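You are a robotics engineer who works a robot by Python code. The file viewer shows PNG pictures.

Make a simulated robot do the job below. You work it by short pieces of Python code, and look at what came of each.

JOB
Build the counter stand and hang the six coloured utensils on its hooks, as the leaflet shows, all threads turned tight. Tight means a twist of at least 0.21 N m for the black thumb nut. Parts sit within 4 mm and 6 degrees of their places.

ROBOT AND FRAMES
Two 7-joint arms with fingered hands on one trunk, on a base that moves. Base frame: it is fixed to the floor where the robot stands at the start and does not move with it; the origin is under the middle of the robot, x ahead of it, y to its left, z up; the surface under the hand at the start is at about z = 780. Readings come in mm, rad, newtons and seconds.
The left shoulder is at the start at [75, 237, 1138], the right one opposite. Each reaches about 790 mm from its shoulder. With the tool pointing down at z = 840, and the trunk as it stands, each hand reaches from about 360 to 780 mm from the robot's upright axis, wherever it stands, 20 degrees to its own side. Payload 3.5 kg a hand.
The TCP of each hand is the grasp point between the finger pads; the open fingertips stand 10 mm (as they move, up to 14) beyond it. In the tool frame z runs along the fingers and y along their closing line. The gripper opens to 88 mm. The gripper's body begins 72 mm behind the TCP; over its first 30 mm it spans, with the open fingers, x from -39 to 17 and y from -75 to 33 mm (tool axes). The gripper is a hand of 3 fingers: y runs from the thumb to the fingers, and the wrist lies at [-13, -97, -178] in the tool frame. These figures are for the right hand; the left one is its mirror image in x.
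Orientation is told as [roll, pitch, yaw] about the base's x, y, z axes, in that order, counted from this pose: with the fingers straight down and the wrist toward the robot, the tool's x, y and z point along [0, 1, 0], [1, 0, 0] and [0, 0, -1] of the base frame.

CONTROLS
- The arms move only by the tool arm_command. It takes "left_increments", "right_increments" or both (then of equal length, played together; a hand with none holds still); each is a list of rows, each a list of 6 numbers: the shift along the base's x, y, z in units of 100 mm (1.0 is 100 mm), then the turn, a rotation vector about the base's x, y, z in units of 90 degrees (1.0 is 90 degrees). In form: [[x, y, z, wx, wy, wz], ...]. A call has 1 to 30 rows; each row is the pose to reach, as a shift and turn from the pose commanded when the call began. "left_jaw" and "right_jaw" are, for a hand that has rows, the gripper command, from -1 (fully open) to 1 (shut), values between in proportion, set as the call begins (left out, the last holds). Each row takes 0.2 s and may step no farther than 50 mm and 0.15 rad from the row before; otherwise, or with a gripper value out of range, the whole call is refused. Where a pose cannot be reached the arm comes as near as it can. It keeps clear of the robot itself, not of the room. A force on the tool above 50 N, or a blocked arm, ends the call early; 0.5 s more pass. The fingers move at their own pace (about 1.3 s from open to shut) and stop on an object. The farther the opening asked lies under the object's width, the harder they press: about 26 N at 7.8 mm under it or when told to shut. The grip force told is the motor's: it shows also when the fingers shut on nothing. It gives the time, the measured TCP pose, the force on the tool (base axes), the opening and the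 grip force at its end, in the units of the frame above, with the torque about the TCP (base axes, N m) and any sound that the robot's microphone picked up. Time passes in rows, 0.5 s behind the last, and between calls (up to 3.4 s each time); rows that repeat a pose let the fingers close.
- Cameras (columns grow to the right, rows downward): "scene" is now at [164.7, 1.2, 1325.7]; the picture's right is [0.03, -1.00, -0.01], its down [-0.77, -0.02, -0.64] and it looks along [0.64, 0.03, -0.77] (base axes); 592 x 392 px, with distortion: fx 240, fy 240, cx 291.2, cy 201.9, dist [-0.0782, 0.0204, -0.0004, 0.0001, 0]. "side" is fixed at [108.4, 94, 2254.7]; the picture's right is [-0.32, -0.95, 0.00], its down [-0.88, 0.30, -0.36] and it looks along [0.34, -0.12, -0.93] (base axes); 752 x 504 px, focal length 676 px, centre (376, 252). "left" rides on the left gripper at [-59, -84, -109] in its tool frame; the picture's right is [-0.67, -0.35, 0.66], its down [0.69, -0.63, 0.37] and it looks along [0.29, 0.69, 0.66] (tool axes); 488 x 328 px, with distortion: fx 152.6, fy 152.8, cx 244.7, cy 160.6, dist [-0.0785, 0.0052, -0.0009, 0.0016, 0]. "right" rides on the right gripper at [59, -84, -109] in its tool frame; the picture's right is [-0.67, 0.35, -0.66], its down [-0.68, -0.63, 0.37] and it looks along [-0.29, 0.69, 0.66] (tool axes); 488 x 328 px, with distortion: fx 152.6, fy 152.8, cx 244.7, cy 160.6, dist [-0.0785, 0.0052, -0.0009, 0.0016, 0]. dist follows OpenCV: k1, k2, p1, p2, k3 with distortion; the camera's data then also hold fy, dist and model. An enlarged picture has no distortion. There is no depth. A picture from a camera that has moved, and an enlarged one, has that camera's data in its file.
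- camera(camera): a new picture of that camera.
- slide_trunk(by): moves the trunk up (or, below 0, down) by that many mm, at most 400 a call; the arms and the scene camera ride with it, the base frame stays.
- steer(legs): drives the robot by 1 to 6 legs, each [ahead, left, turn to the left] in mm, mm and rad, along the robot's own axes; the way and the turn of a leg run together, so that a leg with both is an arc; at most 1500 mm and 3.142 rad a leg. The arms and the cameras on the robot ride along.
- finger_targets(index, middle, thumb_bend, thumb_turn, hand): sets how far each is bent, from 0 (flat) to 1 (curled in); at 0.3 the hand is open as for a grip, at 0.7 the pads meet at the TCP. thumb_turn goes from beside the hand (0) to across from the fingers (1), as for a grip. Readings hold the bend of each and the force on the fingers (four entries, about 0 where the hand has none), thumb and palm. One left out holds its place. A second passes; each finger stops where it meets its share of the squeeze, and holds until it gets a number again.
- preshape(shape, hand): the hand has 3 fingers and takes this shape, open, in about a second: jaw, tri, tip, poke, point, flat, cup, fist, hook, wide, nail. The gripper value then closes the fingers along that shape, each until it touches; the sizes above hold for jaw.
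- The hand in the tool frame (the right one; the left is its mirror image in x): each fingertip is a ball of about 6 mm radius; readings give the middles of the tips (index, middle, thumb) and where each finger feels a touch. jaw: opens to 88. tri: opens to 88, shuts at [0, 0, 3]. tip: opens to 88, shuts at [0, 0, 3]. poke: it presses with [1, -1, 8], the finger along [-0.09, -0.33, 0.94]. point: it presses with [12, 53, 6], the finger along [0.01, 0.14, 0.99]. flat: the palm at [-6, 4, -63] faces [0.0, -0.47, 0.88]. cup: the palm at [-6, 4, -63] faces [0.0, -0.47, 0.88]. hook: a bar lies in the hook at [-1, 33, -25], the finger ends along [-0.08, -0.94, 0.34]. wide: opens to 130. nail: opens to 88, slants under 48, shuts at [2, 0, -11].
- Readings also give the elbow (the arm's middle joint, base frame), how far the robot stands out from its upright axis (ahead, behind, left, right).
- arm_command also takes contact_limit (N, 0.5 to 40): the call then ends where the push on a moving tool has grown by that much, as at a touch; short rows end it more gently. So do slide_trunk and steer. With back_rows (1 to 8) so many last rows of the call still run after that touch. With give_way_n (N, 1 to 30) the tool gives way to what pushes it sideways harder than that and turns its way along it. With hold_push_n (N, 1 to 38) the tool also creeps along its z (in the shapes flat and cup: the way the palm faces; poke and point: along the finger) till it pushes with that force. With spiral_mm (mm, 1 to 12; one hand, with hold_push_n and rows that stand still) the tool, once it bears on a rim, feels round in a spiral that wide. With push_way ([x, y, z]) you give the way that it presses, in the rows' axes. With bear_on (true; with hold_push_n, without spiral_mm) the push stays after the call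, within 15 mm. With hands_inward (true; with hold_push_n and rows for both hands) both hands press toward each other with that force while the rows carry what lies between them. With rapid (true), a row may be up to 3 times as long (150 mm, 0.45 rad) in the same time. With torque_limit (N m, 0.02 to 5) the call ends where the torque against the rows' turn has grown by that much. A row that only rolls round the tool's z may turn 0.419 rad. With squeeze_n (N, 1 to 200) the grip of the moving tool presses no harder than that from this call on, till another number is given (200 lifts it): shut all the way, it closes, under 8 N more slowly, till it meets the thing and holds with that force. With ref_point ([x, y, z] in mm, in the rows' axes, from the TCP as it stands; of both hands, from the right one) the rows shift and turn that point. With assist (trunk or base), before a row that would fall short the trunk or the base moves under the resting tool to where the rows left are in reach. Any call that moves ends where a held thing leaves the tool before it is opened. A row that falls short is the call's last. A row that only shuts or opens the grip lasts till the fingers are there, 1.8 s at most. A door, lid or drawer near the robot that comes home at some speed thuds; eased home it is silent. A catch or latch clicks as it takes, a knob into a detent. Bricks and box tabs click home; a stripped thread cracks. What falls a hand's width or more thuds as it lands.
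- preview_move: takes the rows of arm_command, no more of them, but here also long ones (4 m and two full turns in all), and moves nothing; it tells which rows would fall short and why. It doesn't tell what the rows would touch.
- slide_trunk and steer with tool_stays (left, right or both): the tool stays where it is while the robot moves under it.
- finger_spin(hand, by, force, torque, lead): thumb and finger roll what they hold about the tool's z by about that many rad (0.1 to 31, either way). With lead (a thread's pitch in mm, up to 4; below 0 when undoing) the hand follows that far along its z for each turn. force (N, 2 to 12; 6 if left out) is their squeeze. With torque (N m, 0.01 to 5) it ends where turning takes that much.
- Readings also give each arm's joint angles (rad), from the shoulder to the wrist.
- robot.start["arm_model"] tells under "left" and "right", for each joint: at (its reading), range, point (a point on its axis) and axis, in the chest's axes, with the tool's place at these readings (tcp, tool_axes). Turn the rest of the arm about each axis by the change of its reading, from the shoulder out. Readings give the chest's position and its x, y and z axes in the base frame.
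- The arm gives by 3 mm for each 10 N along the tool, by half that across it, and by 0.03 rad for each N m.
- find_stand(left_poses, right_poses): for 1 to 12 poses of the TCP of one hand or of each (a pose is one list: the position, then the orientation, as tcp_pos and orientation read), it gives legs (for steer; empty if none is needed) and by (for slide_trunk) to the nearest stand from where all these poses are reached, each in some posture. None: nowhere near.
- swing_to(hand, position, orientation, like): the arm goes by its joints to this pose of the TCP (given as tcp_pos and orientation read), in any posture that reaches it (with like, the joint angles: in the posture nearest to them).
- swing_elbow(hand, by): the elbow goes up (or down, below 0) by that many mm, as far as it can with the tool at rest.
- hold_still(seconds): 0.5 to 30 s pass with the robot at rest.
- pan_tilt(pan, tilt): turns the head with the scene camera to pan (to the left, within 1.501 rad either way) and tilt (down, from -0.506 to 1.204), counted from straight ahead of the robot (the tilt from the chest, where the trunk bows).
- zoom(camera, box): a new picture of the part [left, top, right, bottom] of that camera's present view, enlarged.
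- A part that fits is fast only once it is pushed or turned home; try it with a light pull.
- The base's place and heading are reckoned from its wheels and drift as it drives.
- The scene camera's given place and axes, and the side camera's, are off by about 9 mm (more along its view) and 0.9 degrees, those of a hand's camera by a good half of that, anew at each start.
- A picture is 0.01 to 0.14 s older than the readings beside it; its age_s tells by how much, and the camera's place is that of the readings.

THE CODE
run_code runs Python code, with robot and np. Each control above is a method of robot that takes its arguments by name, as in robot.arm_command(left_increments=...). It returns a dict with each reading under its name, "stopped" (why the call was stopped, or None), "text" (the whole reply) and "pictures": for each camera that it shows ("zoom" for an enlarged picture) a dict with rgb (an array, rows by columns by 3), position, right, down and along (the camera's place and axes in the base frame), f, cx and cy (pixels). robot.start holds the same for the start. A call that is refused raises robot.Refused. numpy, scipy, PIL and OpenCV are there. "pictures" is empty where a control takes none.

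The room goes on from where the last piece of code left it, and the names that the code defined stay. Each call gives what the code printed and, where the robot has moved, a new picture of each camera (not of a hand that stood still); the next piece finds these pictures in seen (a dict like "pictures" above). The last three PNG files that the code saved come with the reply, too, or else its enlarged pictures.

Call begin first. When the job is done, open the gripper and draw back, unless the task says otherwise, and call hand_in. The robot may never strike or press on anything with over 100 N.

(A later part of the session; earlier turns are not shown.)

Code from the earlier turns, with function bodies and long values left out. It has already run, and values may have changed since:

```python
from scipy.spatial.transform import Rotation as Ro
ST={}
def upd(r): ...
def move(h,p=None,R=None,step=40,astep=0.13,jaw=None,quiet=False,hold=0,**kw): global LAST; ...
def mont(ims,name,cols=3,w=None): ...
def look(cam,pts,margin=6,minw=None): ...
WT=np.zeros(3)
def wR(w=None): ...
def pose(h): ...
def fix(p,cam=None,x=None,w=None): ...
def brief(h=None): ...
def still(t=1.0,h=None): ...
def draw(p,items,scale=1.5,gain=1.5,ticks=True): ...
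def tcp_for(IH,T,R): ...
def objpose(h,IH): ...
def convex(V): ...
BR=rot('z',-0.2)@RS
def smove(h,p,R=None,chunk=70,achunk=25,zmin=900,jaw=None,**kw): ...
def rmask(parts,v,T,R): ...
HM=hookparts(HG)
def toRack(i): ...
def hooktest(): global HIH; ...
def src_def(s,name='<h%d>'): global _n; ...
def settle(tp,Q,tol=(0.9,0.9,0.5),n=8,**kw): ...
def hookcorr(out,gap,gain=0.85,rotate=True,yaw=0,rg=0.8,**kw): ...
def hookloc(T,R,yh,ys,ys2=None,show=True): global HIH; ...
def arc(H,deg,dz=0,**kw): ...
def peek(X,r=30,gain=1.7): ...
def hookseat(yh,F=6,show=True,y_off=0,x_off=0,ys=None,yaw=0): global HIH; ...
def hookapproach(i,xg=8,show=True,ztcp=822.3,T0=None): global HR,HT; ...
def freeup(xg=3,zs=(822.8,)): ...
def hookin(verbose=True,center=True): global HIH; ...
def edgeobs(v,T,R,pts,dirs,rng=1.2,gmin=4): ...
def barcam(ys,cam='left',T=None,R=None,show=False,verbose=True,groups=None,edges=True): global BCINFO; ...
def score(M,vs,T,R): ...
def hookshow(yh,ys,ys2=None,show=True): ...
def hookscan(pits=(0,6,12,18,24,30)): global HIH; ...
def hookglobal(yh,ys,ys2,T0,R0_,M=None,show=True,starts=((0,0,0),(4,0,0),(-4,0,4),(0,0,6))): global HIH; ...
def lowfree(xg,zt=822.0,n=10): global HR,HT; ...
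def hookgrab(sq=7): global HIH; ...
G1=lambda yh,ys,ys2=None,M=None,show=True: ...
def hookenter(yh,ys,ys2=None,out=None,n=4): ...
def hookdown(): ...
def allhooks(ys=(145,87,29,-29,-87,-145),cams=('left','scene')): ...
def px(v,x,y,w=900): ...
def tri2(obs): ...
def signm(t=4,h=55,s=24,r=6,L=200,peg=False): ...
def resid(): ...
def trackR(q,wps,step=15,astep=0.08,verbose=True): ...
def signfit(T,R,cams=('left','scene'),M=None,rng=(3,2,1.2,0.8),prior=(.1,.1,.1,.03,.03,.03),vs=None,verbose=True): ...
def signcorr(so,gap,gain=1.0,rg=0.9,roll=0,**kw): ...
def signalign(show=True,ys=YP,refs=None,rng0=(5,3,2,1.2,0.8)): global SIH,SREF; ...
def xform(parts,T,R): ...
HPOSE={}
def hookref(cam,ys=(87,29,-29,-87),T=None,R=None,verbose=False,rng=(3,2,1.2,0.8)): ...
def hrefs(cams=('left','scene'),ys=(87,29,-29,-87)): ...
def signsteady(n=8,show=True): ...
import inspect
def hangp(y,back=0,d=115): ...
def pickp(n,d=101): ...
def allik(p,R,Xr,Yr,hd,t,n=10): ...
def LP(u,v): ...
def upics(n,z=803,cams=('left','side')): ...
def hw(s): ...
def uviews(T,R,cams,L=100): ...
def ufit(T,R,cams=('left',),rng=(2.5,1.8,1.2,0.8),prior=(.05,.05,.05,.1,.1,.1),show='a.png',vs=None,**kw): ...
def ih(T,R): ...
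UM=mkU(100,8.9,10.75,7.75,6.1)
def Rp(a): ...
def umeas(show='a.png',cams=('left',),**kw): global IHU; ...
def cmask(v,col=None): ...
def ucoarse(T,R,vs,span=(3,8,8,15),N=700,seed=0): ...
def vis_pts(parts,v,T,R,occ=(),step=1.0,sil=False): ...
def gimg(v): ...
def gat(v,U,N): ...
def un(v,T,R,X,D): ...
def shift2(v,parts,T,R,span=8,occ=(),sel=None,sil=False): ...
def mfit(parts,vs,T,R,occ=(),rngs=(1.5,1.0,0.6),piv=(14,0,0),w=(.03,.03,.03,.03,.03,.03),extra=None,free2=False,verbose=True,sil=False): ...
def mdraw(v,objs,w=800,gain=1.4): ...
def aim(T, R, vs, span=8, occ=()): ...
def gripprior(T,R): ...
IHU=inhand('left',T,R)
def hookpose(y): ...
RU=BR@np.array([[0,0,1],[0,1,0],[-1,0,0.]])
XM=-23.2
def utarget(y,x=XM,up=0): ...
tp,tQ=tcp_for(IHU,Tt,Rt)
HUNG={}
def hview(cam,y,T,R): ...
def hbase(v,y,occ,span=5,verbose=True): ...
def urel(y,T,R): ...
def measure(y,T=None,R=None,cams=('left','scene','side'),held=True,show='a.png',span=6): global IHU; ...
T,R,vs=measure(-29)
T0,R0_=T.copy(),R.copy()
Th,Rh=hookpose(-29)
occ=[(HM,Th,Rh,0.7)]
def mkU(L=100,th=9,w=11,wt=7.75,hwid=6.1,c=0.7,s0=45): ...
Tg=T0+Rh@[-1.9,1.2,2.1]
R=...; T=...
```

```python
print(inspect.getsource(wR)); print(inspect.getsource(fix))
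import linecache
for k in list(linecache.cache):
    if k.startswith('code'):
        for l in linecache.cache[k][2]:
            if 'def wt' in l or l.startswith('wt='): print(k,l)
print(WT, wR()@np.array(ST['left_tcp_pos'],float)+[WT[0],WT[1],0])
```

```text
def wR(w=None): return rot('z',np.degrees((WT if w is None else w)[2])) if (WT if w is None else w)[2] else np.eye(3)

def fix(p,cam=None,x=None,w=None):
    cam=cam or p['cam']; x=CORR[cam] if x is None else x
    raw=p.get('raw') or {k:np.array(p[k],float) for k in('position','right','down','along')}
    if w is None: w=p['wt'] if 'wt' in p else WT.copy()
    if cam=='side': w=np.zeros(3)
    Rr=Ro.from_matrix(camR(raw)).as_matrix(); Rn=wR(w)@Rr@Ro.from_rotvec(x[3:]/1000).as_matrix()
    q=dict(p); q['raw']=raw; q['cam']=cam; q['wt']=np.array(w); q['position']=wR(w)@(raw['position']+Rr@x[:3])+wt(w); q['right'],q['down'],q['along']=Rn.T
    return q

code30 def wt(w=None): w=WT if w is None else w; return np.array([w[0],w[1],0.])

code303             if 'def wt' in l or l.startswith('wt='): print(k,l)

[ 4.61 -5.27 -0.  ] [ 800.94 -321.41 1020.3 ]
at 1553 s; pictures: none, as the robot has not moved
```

```python
def wt(w=None): w=WT if w is None else w; return np.array([w[0],w[1],0.])
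import re
def chk():
    bad=set()
    for k in list(linecache.cache):
        if k.startswith('code'):
            for l in linecache.cache[k][2]:
                m_=re.match(r'def (\w+)\(',l)
                if m_ and not callable(globals().get(m_.group(1))): bad.add(m_.group(1))
    print('non-callable:',bad)
chk(); brief('left')
UM=mkU(100,9,10.9,7.7,6.1,0.5)
def measure(y,T=None,R=None,cams=('left','scene','side'),held=True,show='a.png',span=5):
    global IHU
    if T is None: T,R=objpose('left',IHU)
    vs=[]; oth=[h for h in HUNG.values() if np.linalg.norm(h[0]-T)>25]
    for cam in cams:
        v=hview(cam,y,T,R); vs.append(hbase(v,y,[(UM[:1],T,R,3)]+[(UM[:1],*h,2) for h in oth]))
    Th,Rh=hookpose(y); occ=[(HM,Th,Rh,0.7)]+[(UM[:1],*h,1.5) for h in oth]
    A=[];b=[]
    for v in vs:
        d,s=shift2(v,UM,T,R,span,occ,sel=lambda X:X[:,0]<40,sil=True); A+=[v['right'],v['down']]; b+=[d@v['right'],d@v['down']]
    d=np.linalg.lstsq(np.array(A+list(0.05*np.eye(3))),np.array(b+[0,0,0]),rcond=None)[0]
    T,R=mfit(UM,vs,T+d,R,occ,rngs=(2.5,1.8,1.3,0.9),w=(.03,.03,.03,.1,.1,.1),sil=True,verbose=False)
    T,R=mfit(UM,vs,T,R,occ,rngs=(0.9,0.7),w=(.03,.03,.03,.1,.1,.1),free2=True)
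    if held: IHU=ih(T,R)
    urel(y,T,R)
    if show: mont([mdraw(v,[(UM,T+v['off'],R,(255,255,0)),(HM,Th,Rh,(0,255,255))]) for v in vs],show,2)
    return T,R,vs
T,R,vs=measure(-29,Tg,RU)
```

```text
non-callable: {'T2'}
left: p=[ 800.94 -321.41 1020.3 ] rpy=[-88.12  -1.95  95.39] F=[-0.1 -0.2 -0.8] T=[0.01, -0.02, 0.0] gap=12.4 grip=9.9 el=[ 441. -222.  986.] q=[0.28, 0.23, 0.14, 1.5, 1.14, 1.95, -0.87]
 hook seen at left [ 0.25 -1.38  1.52] score 3.03 n 271
 hook seen at scene [0.61 0.08 1.14] score 3.51 n 317
 hook seen at side [ 0.24  0.41 -0.01] score 2.99 n 313
 mfit ['416/563 0.09', '329/585 0.27', '358/600 0.15'] ('shifts', array([ 0.03, -1.23,  0.11, -0.09,  0.13,  0.28]))
 in hand: end [-117.97   -0.59   -2.73] rot [ 3.38 -1.55 -1.35]  at grip [-0.08 -3.46  0.38]
 HOLE vs hook: x -90.1 (mid-arm -66.9) y -2.6  top gap 5.7 | twist +1.9 tilt +0.4 lean +0.5
at 1553 s; pictures: a.png
```

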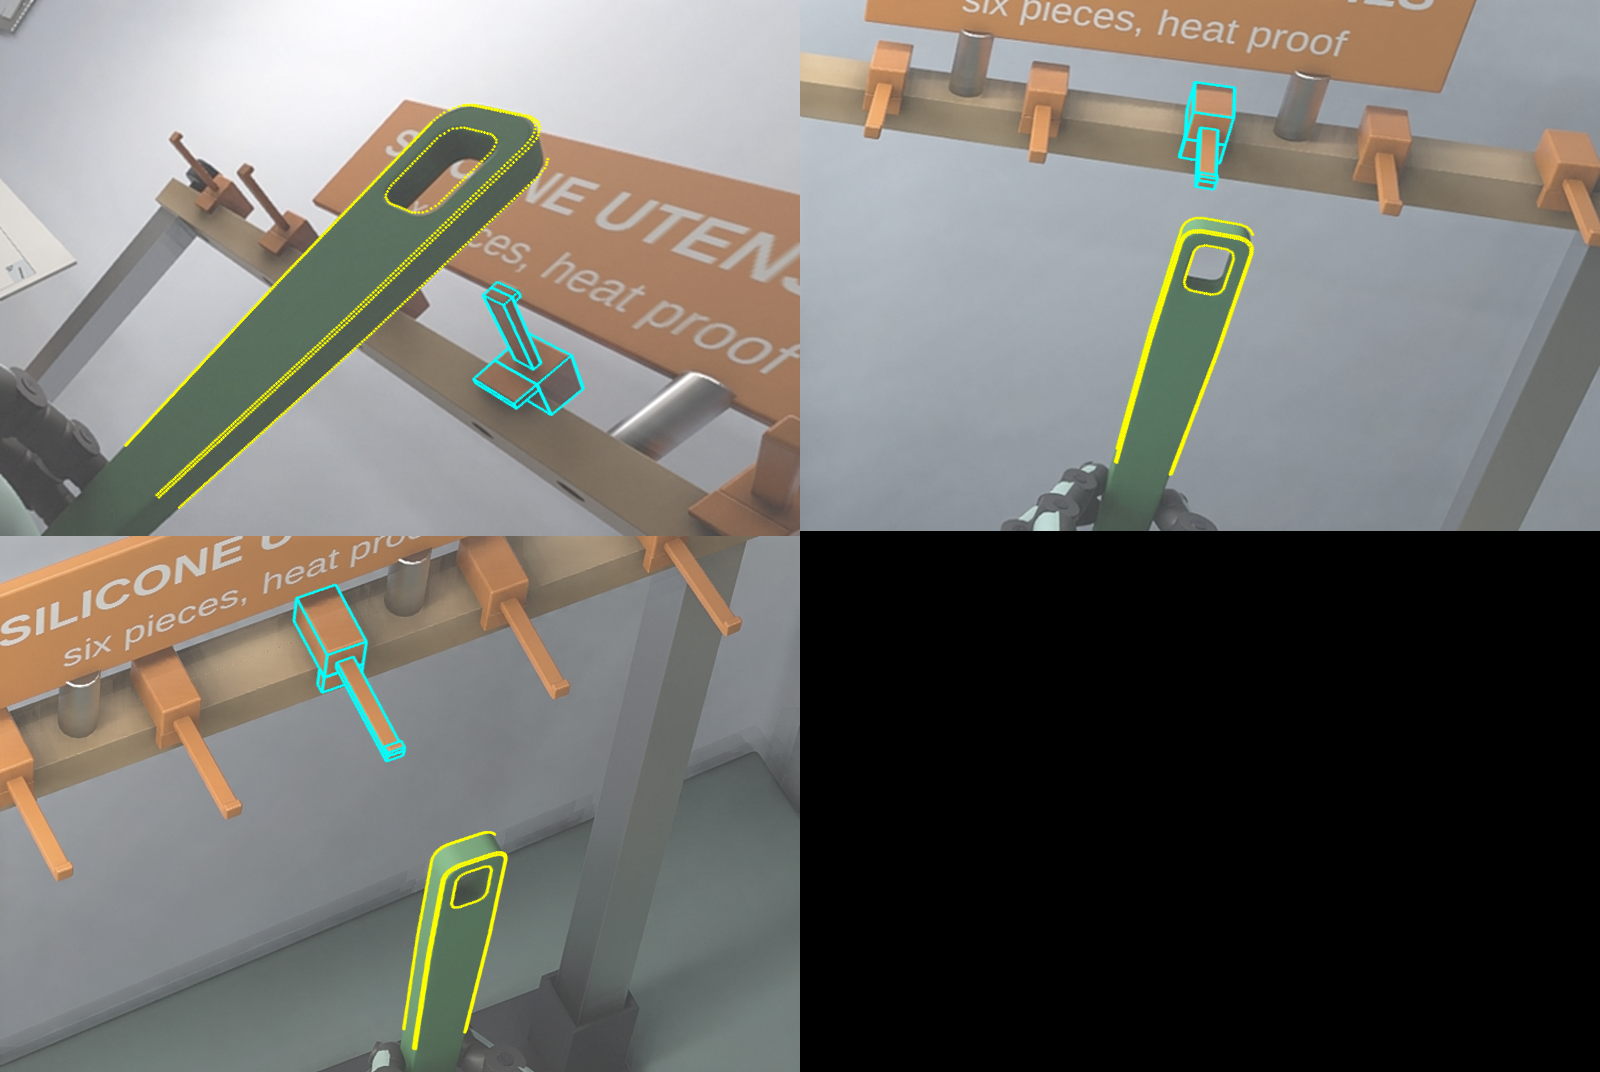

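```python
def uto(y,x,up,dy=0,step=5,twist=True,tol=0.7,**kw):
    Tt,Rt=utarget(y,x,up); Tt=Tt+BR[:,1]*dy
    if not twist:
        Q=pose('left')[1]; Rt=Q@IHU[1]
    tp,tQ=tcp_for(IHU,Tt,Rt)
    r=move('left',tp,tQ,step=step,astep=0.03,quiet=True,**kw)
    if r['stopped']: brief('left'); return False
    for k in range(4):
        T,R=objpose('left',IHU); e=Tt-T
        if np.abs(e).max()<tol: break
        r=move('left',tp,tQ,step=2,quiet=True,**kw)
        if r['stopped']: brief('left'); return False
    brief('left'); print(' predicted',end=''); urel(y,*objpose('left',IHU)); return True
uto(-29,-53,8)
T,R,vs=measure(-29)
```

```text
left: p=[ 838.84 -318.65 1022.5 ] rpy=[-88.64  -1.2   97.05] F=[-0.7  0.1  0. ] T=[0.01, 0.0, 0.02] gap=12.5 grip=9.8 el=[ 471. -233. 1000.] q=[0.36, 0.3, 0.17, 1.35, 1.2, 1.92, -0.8]
 predicted HOLE vs hook: x -53.0 (mid-arm -29.8) y -0.5  top gap 7.7 | twist +0.2 tilt -0.2 lean -0.2
 hook seen at left [ 0.31 -0.41 -0.33] score 3.00 n 212
 hook seen at scene [0.47 0.1  0.87] score 3.43 n 215
 hook seen at side [ 0.23  0.39 -0.01] score 3.04 n 273
 mfit ['381/563 0.13', '402/585 0.21', '422/600 0.15'] ('shifts', array([-0.04, -0.32,  0.75,  0.5 ,  0.64,  0.19]))
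 in hand: end [-119.6     3.12   -0.43] rot [ 1.37  0.07 -2.12]  at grip [-0.08 -1.31 -0.64]
 HOLE vs hook: x -51.3 (mid-arm -28.1) y +3.1  top gap 9.4 | twist -1.8 tilt +1.4 lean -1.0
at 1556 s; pictures: scene, left, side, a.png
```

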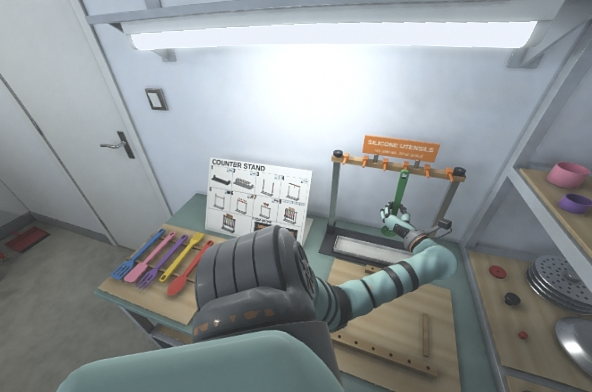

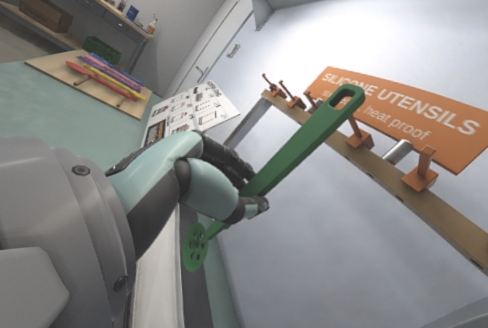

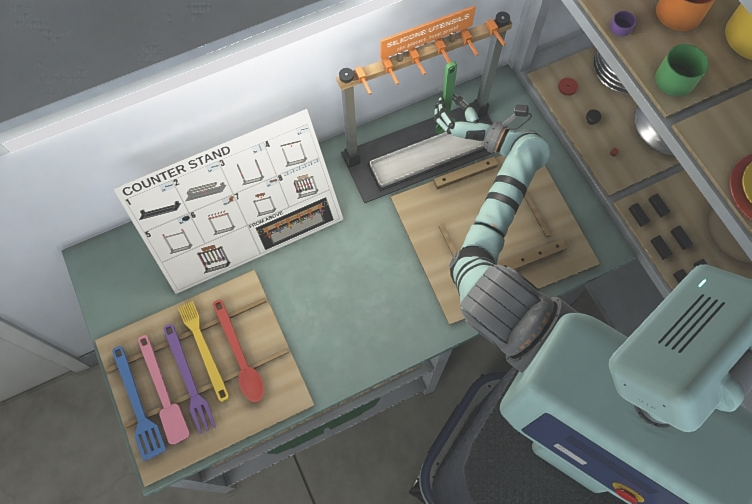

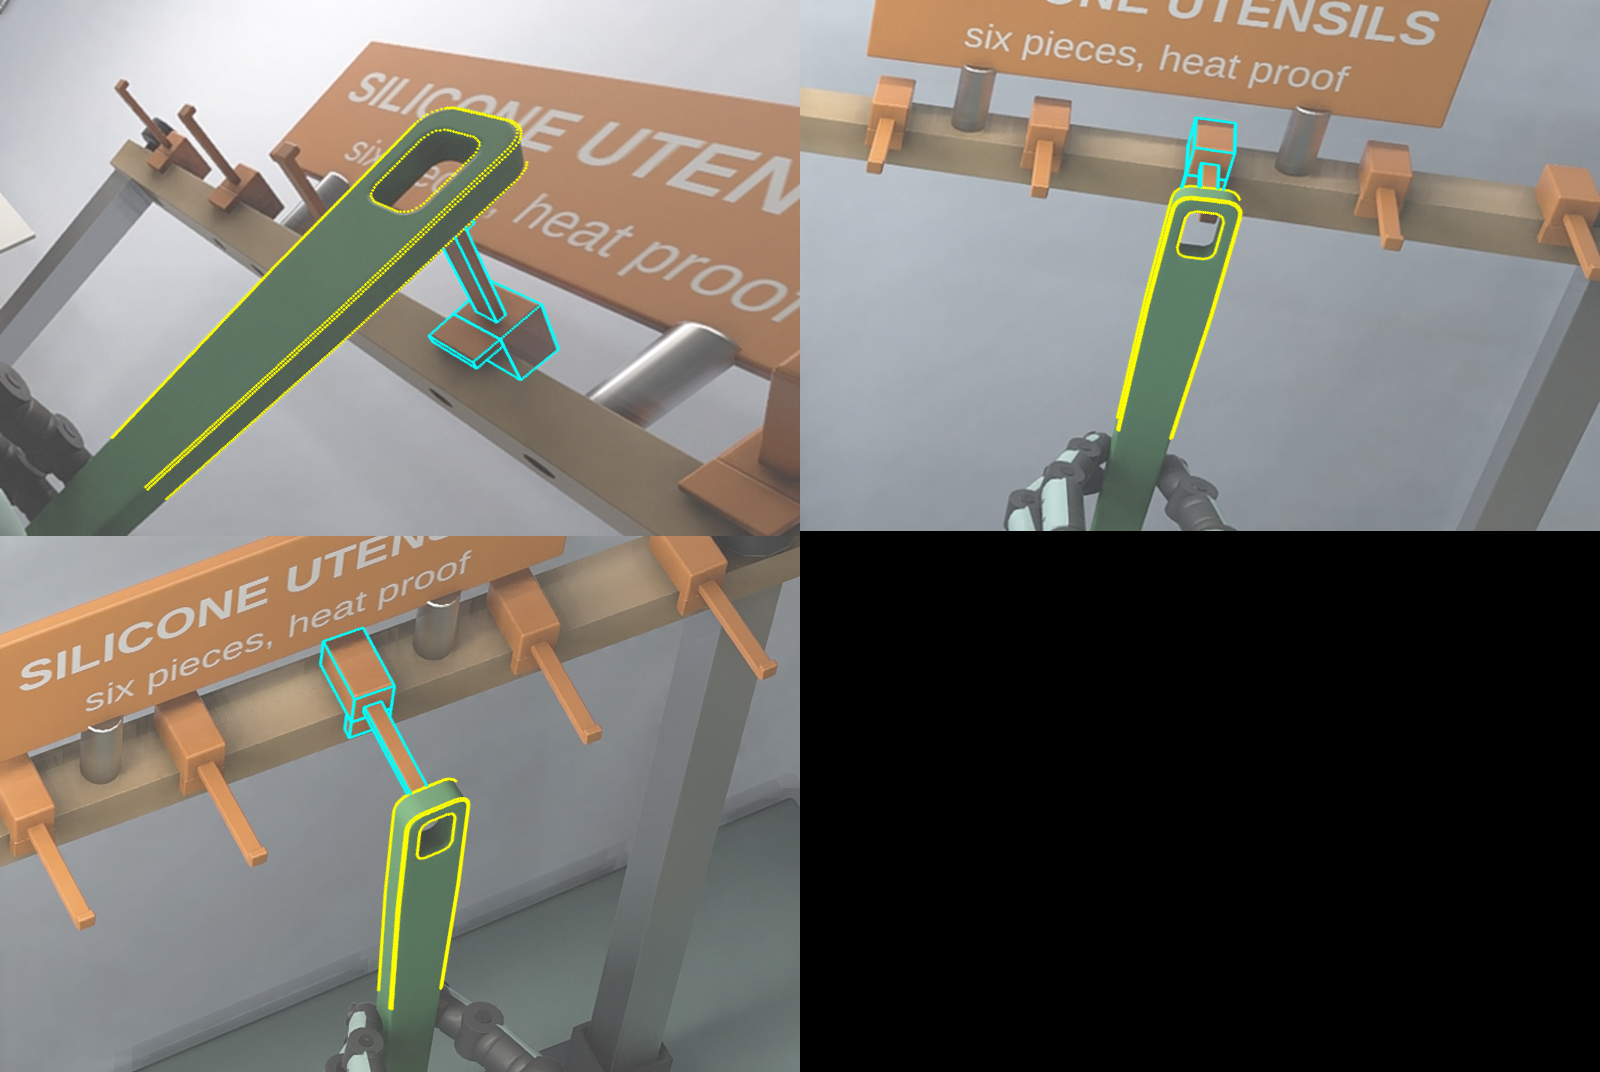

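```python
uto(-29,-51,8,dy=0.3,twist=False,step=2)
still(0.5,'left')
T,R,vs=measure(-29)
```

```text
left: p=[ 840.64 -322.35 1021.1 ] rpy=[-88.64  -1.2   97.05] F=[-0.7 -0.3 -0.6] T=[-0.02, 0.02, -0.01] gap=12.9 grip=9.7 el=[ 471. -232.  997.] q=[0.38, 0.3, 0.17, 1.33, 1.2, 1.93, -0.79]
 predicted HOLE vs hook: x -49.7 (mid-arm -26.5) y -0.7  top gap 8.0 | twist -1.8 tilt +1.4 lean -1.0
left meanF [0.15, -0.01, -0.52] F [0.0, 0.0, -0.1] T [-0.01, 0.02, -0.01] ff [5.8, 3.4, 0.0, 0.0, 9.1, 0.0] touch [[-6.0, 6.2, 3.6], [8.0, 6.1, 3.3], [-0.3, -10.5, 1.7]]
 hook seen at left [ 0.27 -0.81  0.68] score 3.11 n 207
 hook seen at scene [0.5  0.21 0.9 ] score 3.41 n 196
 hook seen at side [ 0.18  0.36 -0.03] score 3.04 n 263
 mfit ['381/563 0.11', '374/585 0.21', '423/600 0.16'] ('shifts', array([-0.06, -0.27,  0.62,  0.53,  0.59,  0.14]))
 in hand: end [-119.17    1.19   -2.98] rot [ 1.39 -0.2  -0.97]  at grip [-0.02 -0.84 -2.6 ]
 HOLE vs hook: x -52.0 (mid-arm -28.8) y -2.4  top gap 7.6 | twist -1.8 tilt +1.2 lean +0.2
at 1559 s; pictures: scene, left, side, a.png
```

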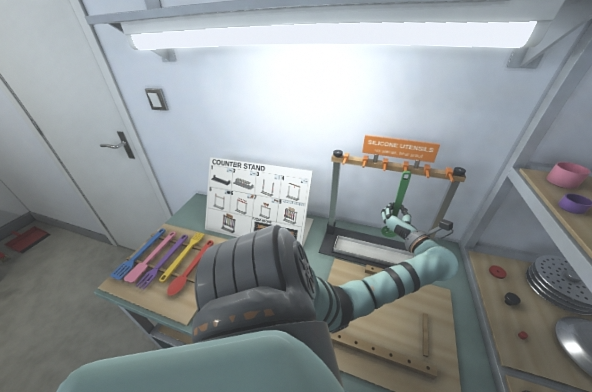

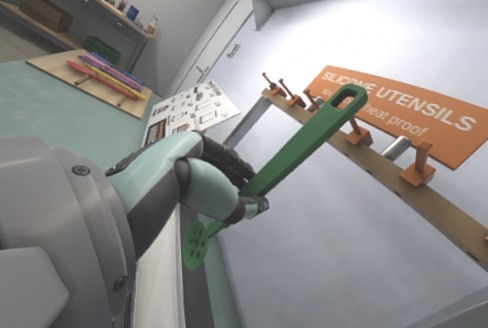

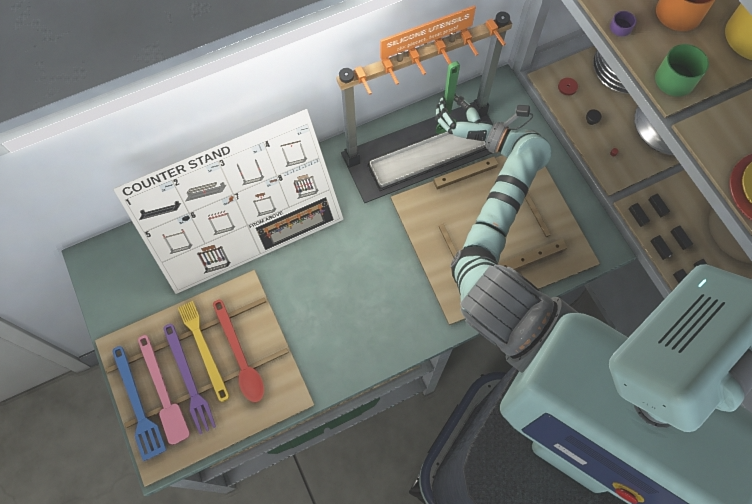

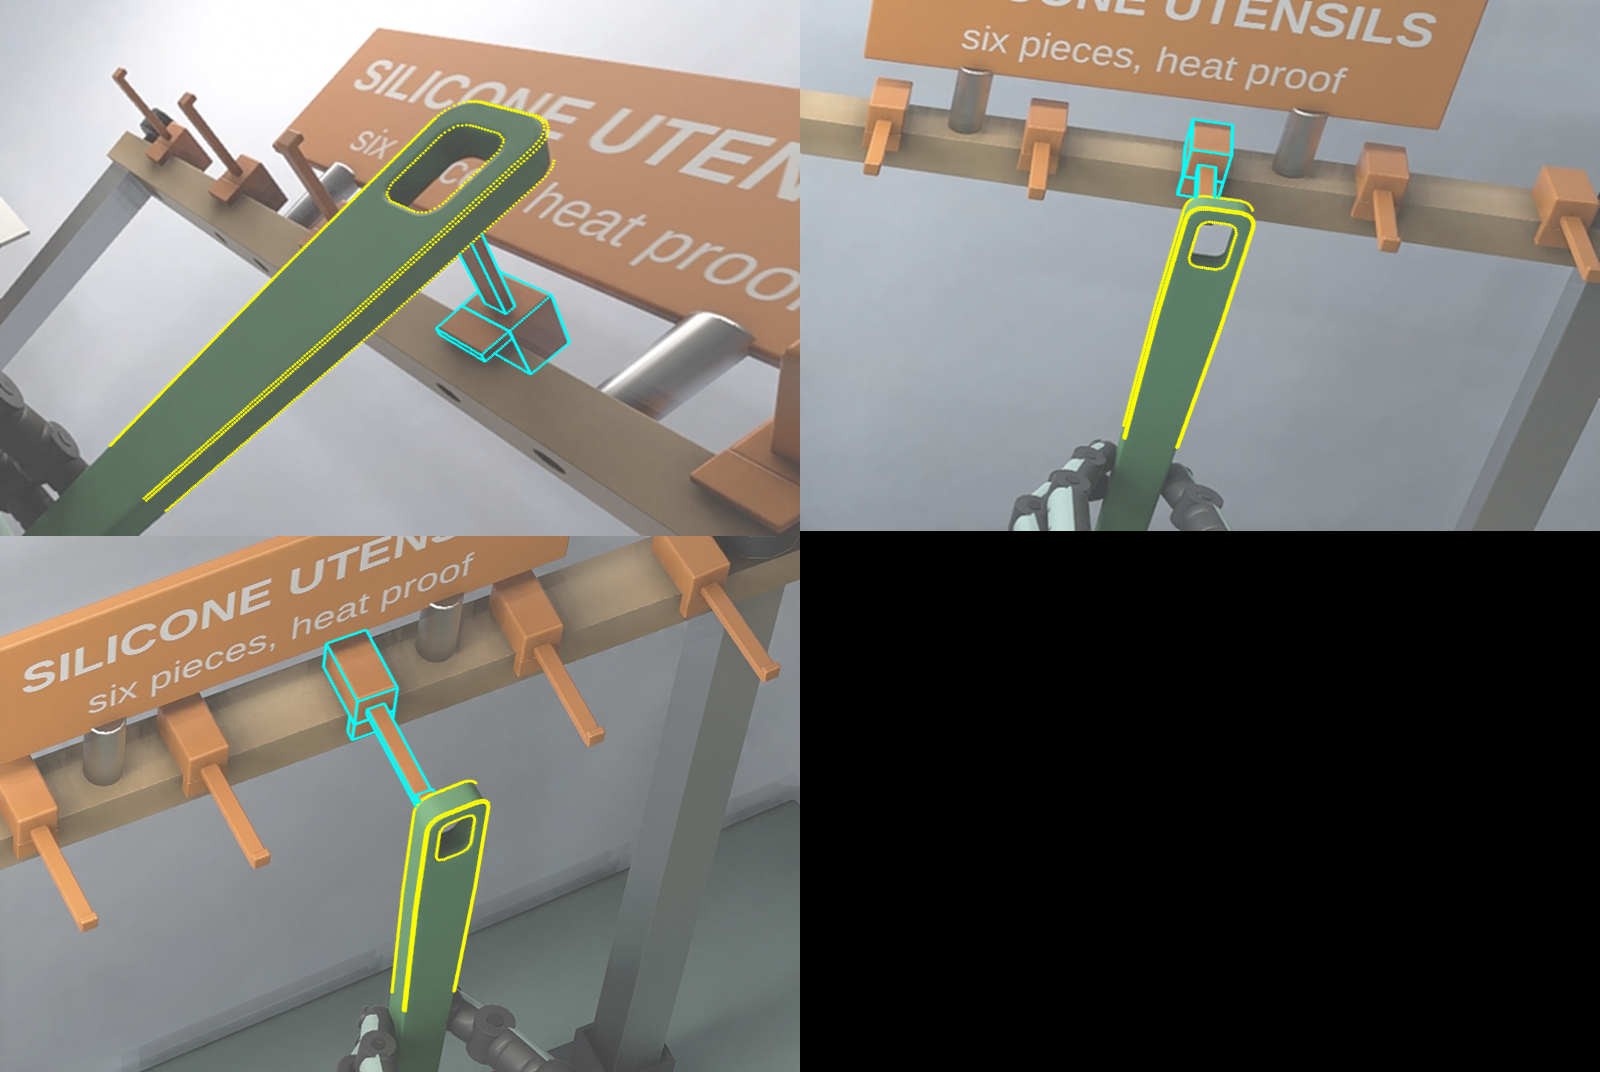

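```python
for k in range(3):
    upd(robot.hold_still(seconds=0.7)); print(pose('left')[0],ST['left_fingertips'],ST['left_finger_gap'])
    T,R,vs=measure(-29,show=None)
```

```text
[ 840.64 -322.25 1021.1 ] [[-6.2, 10.7, 2.9], [9.1, 11.0, 2.9], [-0.8, -14.8, 1.5]] 12.9
 hook seen at left [ 0.2  -0.71  0.72] score 2.99 n 205
 hook seen at scene [0.48 0.08 0.9 ] score 3.45 n 209
 hook seen at side [ 0.15  0.38 -0.06] score 3.06 n 273
 mfit ['384/563 0.11', '380/585 0.21', '421/600 0.15'] ('shifts', array([-0.04, -0.17,  0.65,  0.62,  0.65,  0.11]))
 in hand: end [-119.21    1.2    -2.93] rot [ 1.35 -0.22 -0.97]  at grip [-0.02 -0.83 -2.48]
 HOLE vs hook: x -52.0 (mid-arm -28.8) y -2.4  top gap 7.6 | twist -1.8 tilt +1.2 lean +0.2
[ 840.64 -322.25 1021.1 ] [[-6.2, 10.7, 2.9], [9.1, 11.0, 2.9], [-0.8, -14.8, 1.5]] 12.5
 hook seen at left [ 0.21 -0.73  0.72] score 3.04 n 199
 hook seen at scene [0.47 0.07 0.87] score 3.45 n 216
 hook seen at side [ 0.15  0.39 -0.06] score 3.06 n 277
 mfit ['387/563 0.11', '374/585 0.21', '428/600 0.15'] ('shifts', array([-0.06, -0.19,  0.65,  0.55,  0.62,  0.13]))
 in hand: end [-119.19    1.21   -2.95] rot [ 1.44 -0.22 -0.98]  at grip [-0.02 -0.84 -2.51]
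 HOLE vs hook: x -52.0 (mid-arm -28.8) y -2.4  top gap 7.6 | twist -1.7 tilt +1.2 lean +0.2
[ 840.64 -322.25 1021.1 ] [[-6.2, 10.7, 2.9], [9.6, 10.1, 4.1], [-0.8, -14.8, 1.5]] 12.4
 hook seen at left [ 0.22 -0.73  0.7 ] score 2.97 n 201
 hook seen at scene [0.48 0.08 0.9 ] score 3.45 n 213
 hook seen at side [ 0.15  0.38 -0.05] score 3.05 n 274
 mfit ['390/563 0.14', '376/585 0.21', '430/600 0.15'] ('shifts', array([-0.16, -0.25,  0.45,  0.33,  0.33,  0.03]))
 in hand: end [-118.83    3.95   -5.66] rot [ 2.1  -1.55 -2.37]  at grip [-0.14 -1.01 -2.55]
 HOLE vs hook: x -54.6 (mid-arm -31.4) y -0.1  top gap 7.3 | twist -1.1 tilt -0.2 lean -1.2
at 1561 s; pictures: scene, side, 4220_zoom.png, 4222_zoom.png, 4224_zoom.png
```

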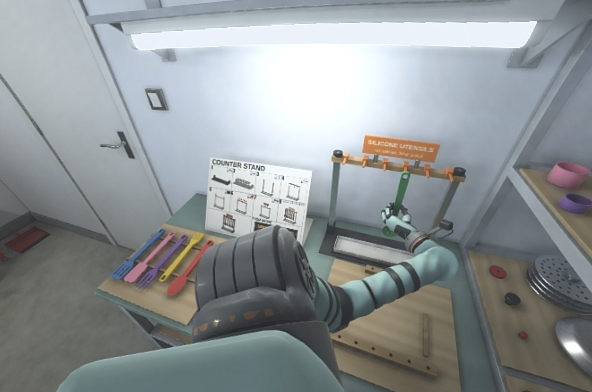

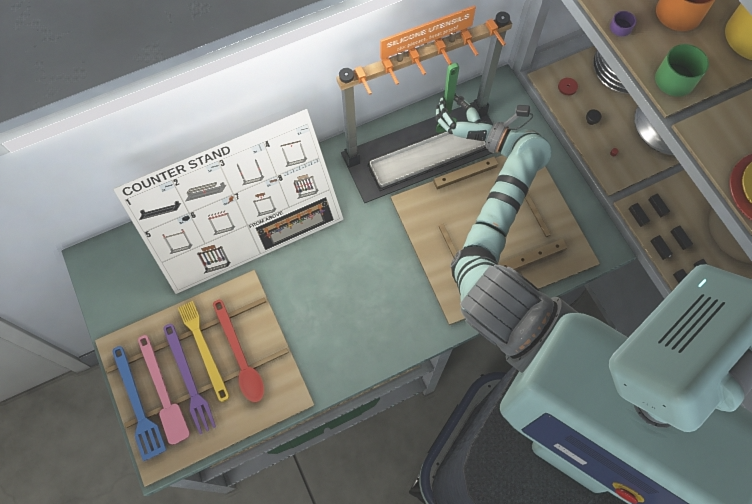

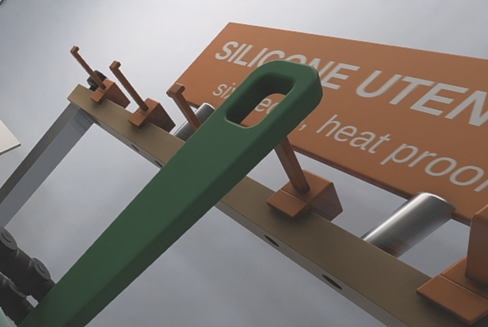

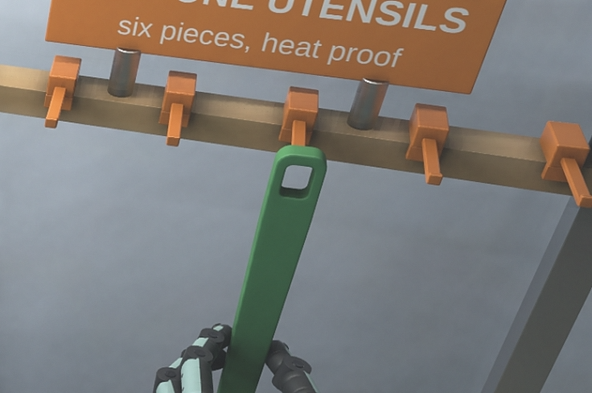

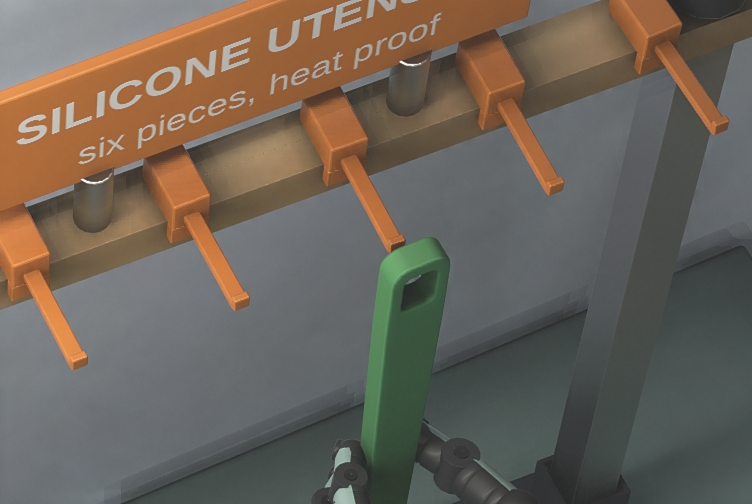

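```python
def nudge(dx=0,dy=0,dz=0,step=3,**kw):
    p,Q=pose('left'); r=move('left',p+BR@[dx,dy,dz],Q,step=step,quiet=True,**kw); print(' moved',BR.T@(pose('left')[0]-p),'F',ST['left_wrist_force'],'gap',ST['left_finger_gap']); return r
nudge(6,1.0,0.5)
T,R,vs=measure(-29)
```

```text
moved [4.49 1.19 0.6 ] F [-0.5, -0.4, -1.0] gap 12.4
 hook seen at left [ 1.11 -2.5   1.28] score 3.08 n 231
 hook seen at scene [ 0.46 -0.03  0.88] score 3.45 n 197
 hook seen at side [ 0.13  0.37 -0.07] score 3.05 n 265
 mfit ['399/563 0.12', '408/585 0.21', '419/600 0.16'] ('shifts', array([-0.25, -0.36,  0.54,  0.26,  0.21,  0.  ]))
 in hand: end [-118.6     3.     -4.52] rot [ 2.18 -1.34 -2.17]  at grip [-0.12 -1.55 -1.85]
 HOLE vs hook: x -49.2 (mid-arm -26.0) y +0.6  top gap 7.6 | twist -0.9 tilt -0.1 lean -1.2
at 1562 s; pictures: scene, left, side, a.png
```

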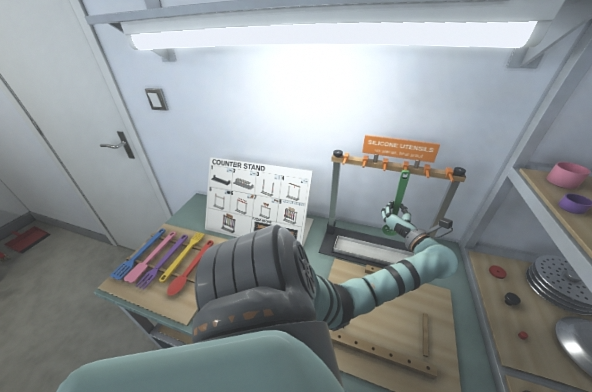

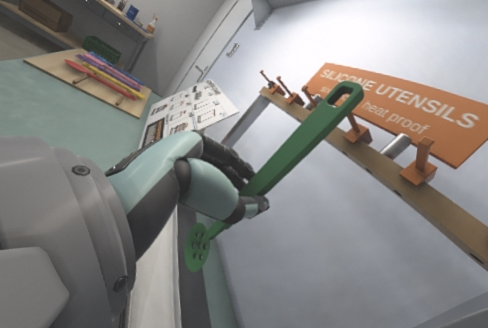

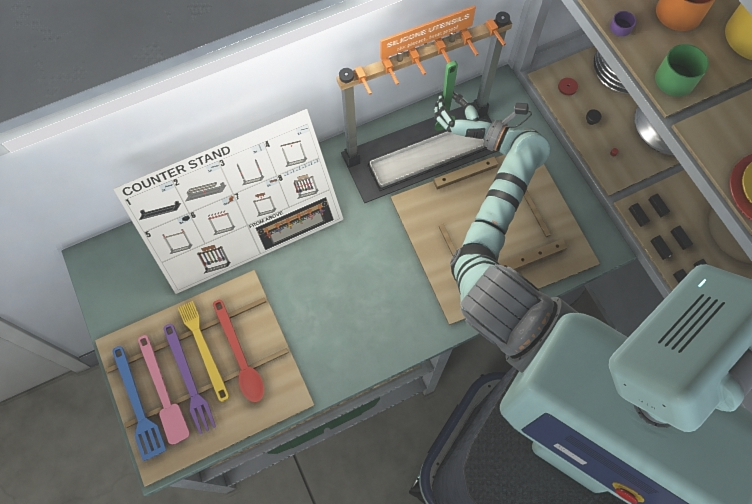

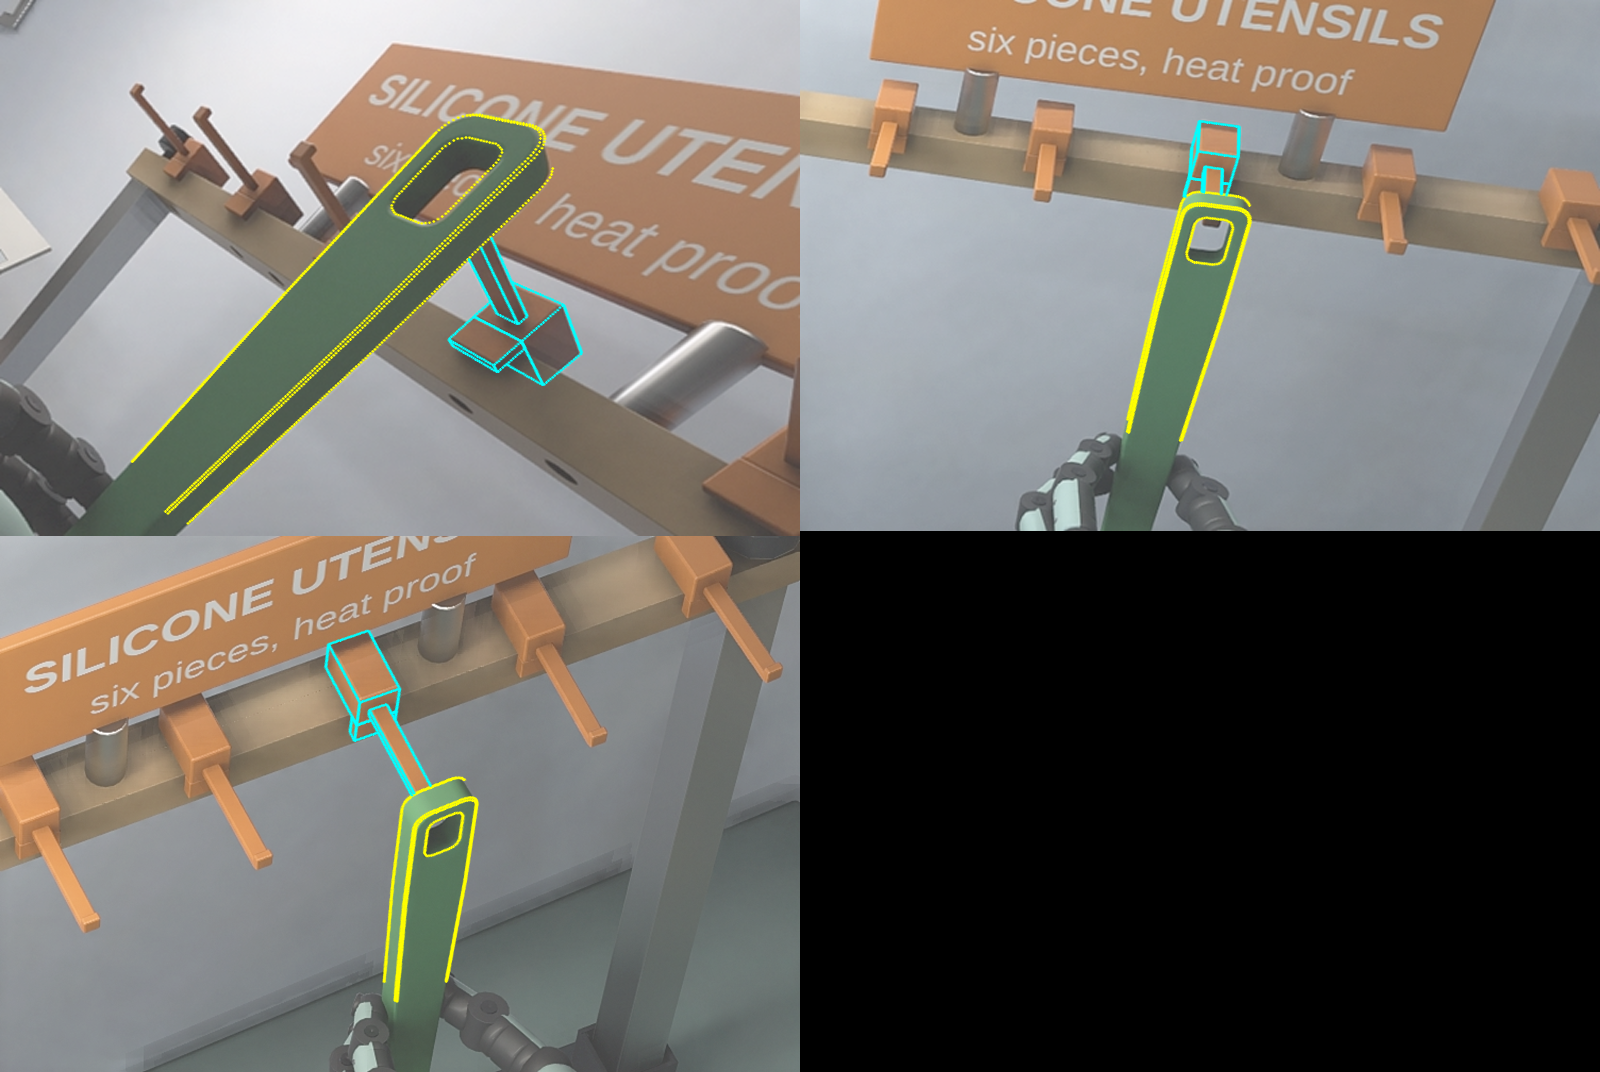

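```python
nudge(13,0,0,step=4,contact_limit=3)
T,R,vs=measure(-29)
```

```text
moved [11.73 -0.01 -0.6 ] F [0.7, 0.1, 0.4] gap 12.4
 hook seen at left [ 0.28 -1.4   1.99] score 2.89 n 185
 hook seen at scene [0.48 0.01 0.9 ] score 3.46 n 126
 hook seen at side [ 0.15  0.32 -0.03] score 3.02 n 225
 mfit ['386/557 0.17', '418/585 0.20', '422/600 0.16'] ('shifts', array([ 0.2 , -1.19,  1.59,  0.83,  2.02,  0.63]))
 in hand: end [-118.47    0.83   -2.64] rot [ 2.25 -1.67 -0.86]  at grip [-0.06 -1.01  0.78]
 HOLE vs hook: x -35.1 (mid-arm -11.9) y -1.1  top gap 6.7 | twist -0.9 tilt -0.3 lean +0.3
at 1563 s; pictures: scene, left, side, a.png
```

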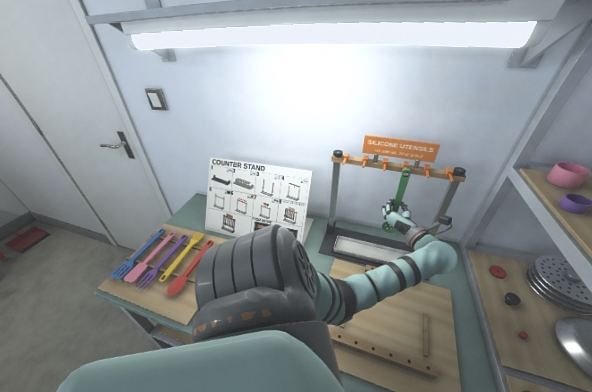

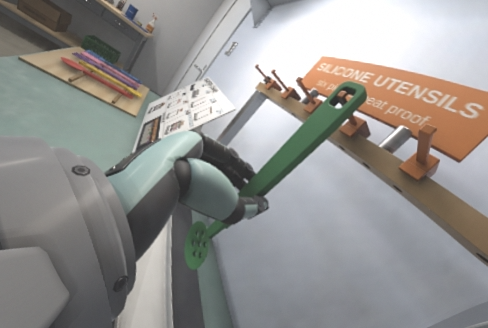

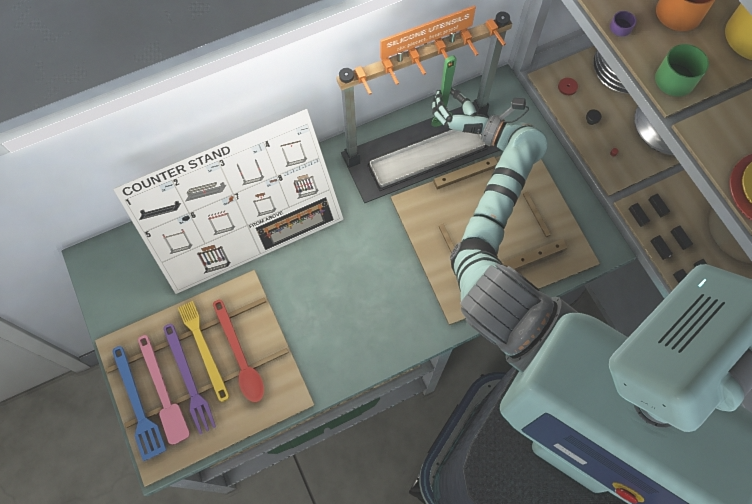

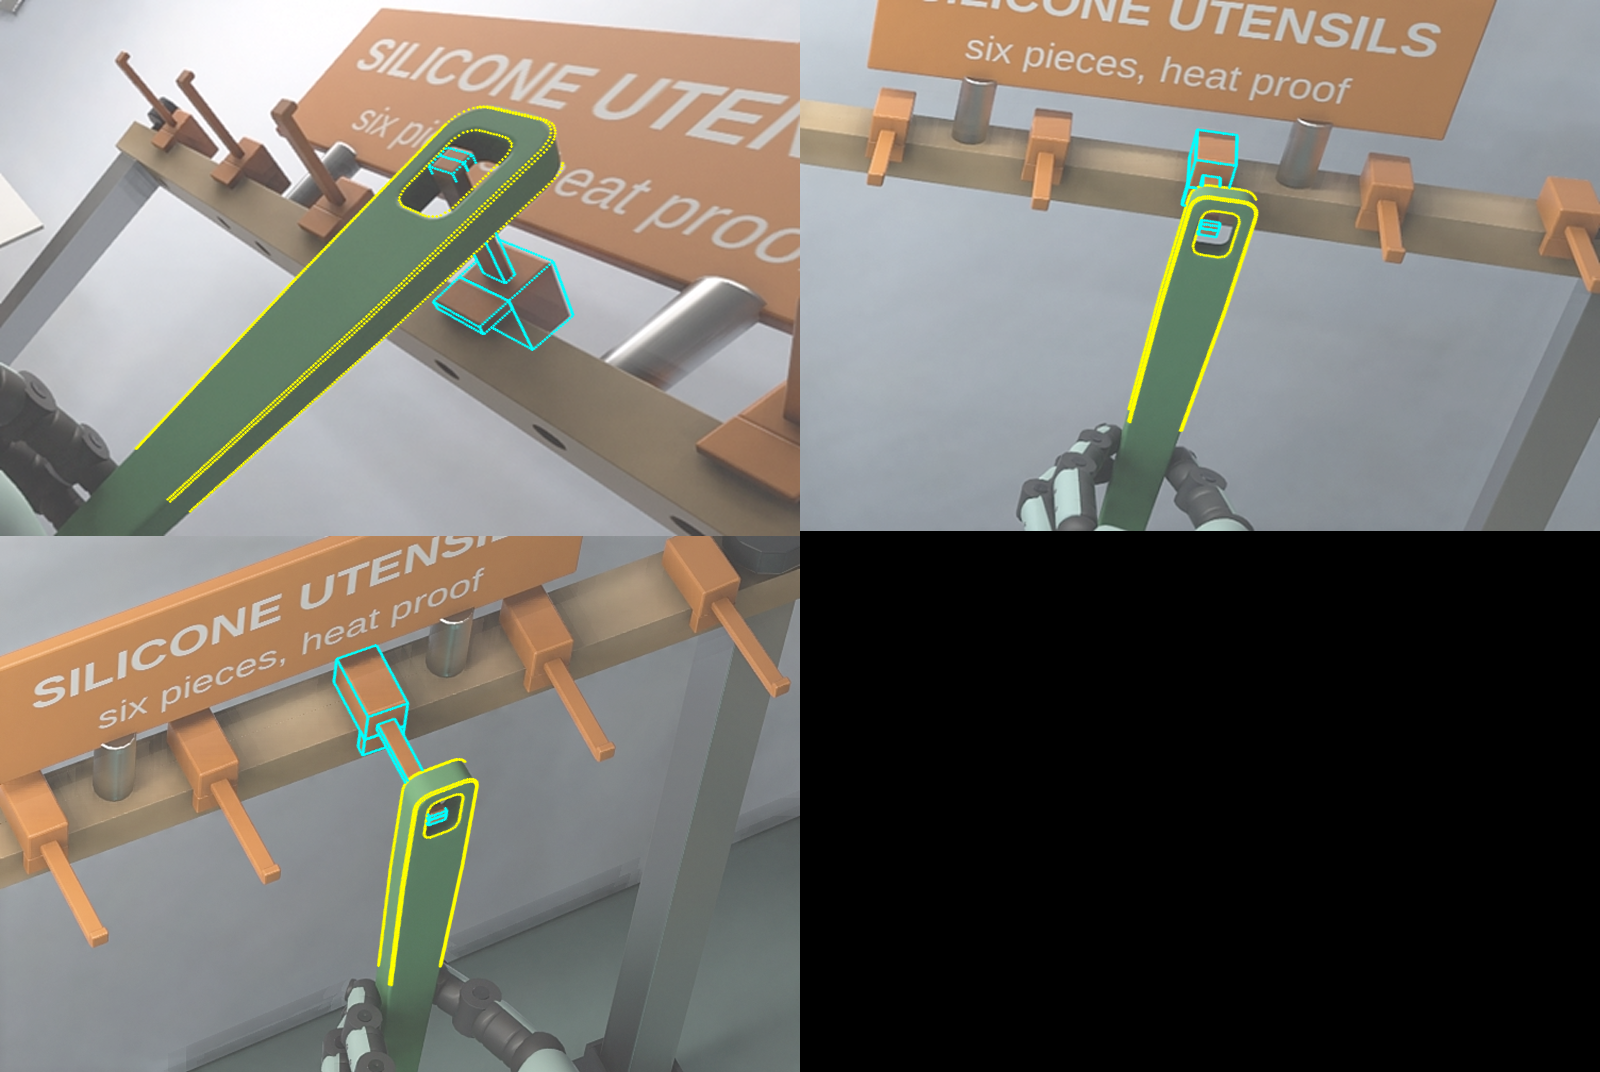

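```python
nudge(12.5,1.0,0,step=4,contact_limit=3)
nudge(0,0,-4,step=2)
upd(robot.hold_still(seconds=0.5))
T,R,vs=measure(-29)
```

```text
moved [13.84  1.55 -1.6 ] F [0.1, -0.5, -0.6] gap 12.4
 moved [ 0.07 -0.41 -2.3 ] F [0.1, 0.5, -0.6] gap 12.4
 hook seen at left [-0.03 -0.97  1.86] score 2.60 n 138
 hook seen at scene [ 0.53 -0.22  1.05] score 3.49 n 157
 hook seen at side [0.24 0.29 0.04] score 3.05 n 228
 mfit ['352/543 0.17', '417/585 0.20', '389/567 0.14'] ('shifts', array([ 0.08, -0.22,  0.44,  0.48,  0.64,  0.21]))
 in hand: end [-119.02    0.6    -5.9 ] rot [ 1.82 -1.77 -1.01]  at grip [-0.07 -1.54 -2.26]
 HOLE vs hook: x -24.4 (mid-arm -1.2) y -0.4  top gap 3.3 | twist -1.3 tilt -0.4 lean +0.2
at 1566 s; pictures: scene, left, side, a.png
```

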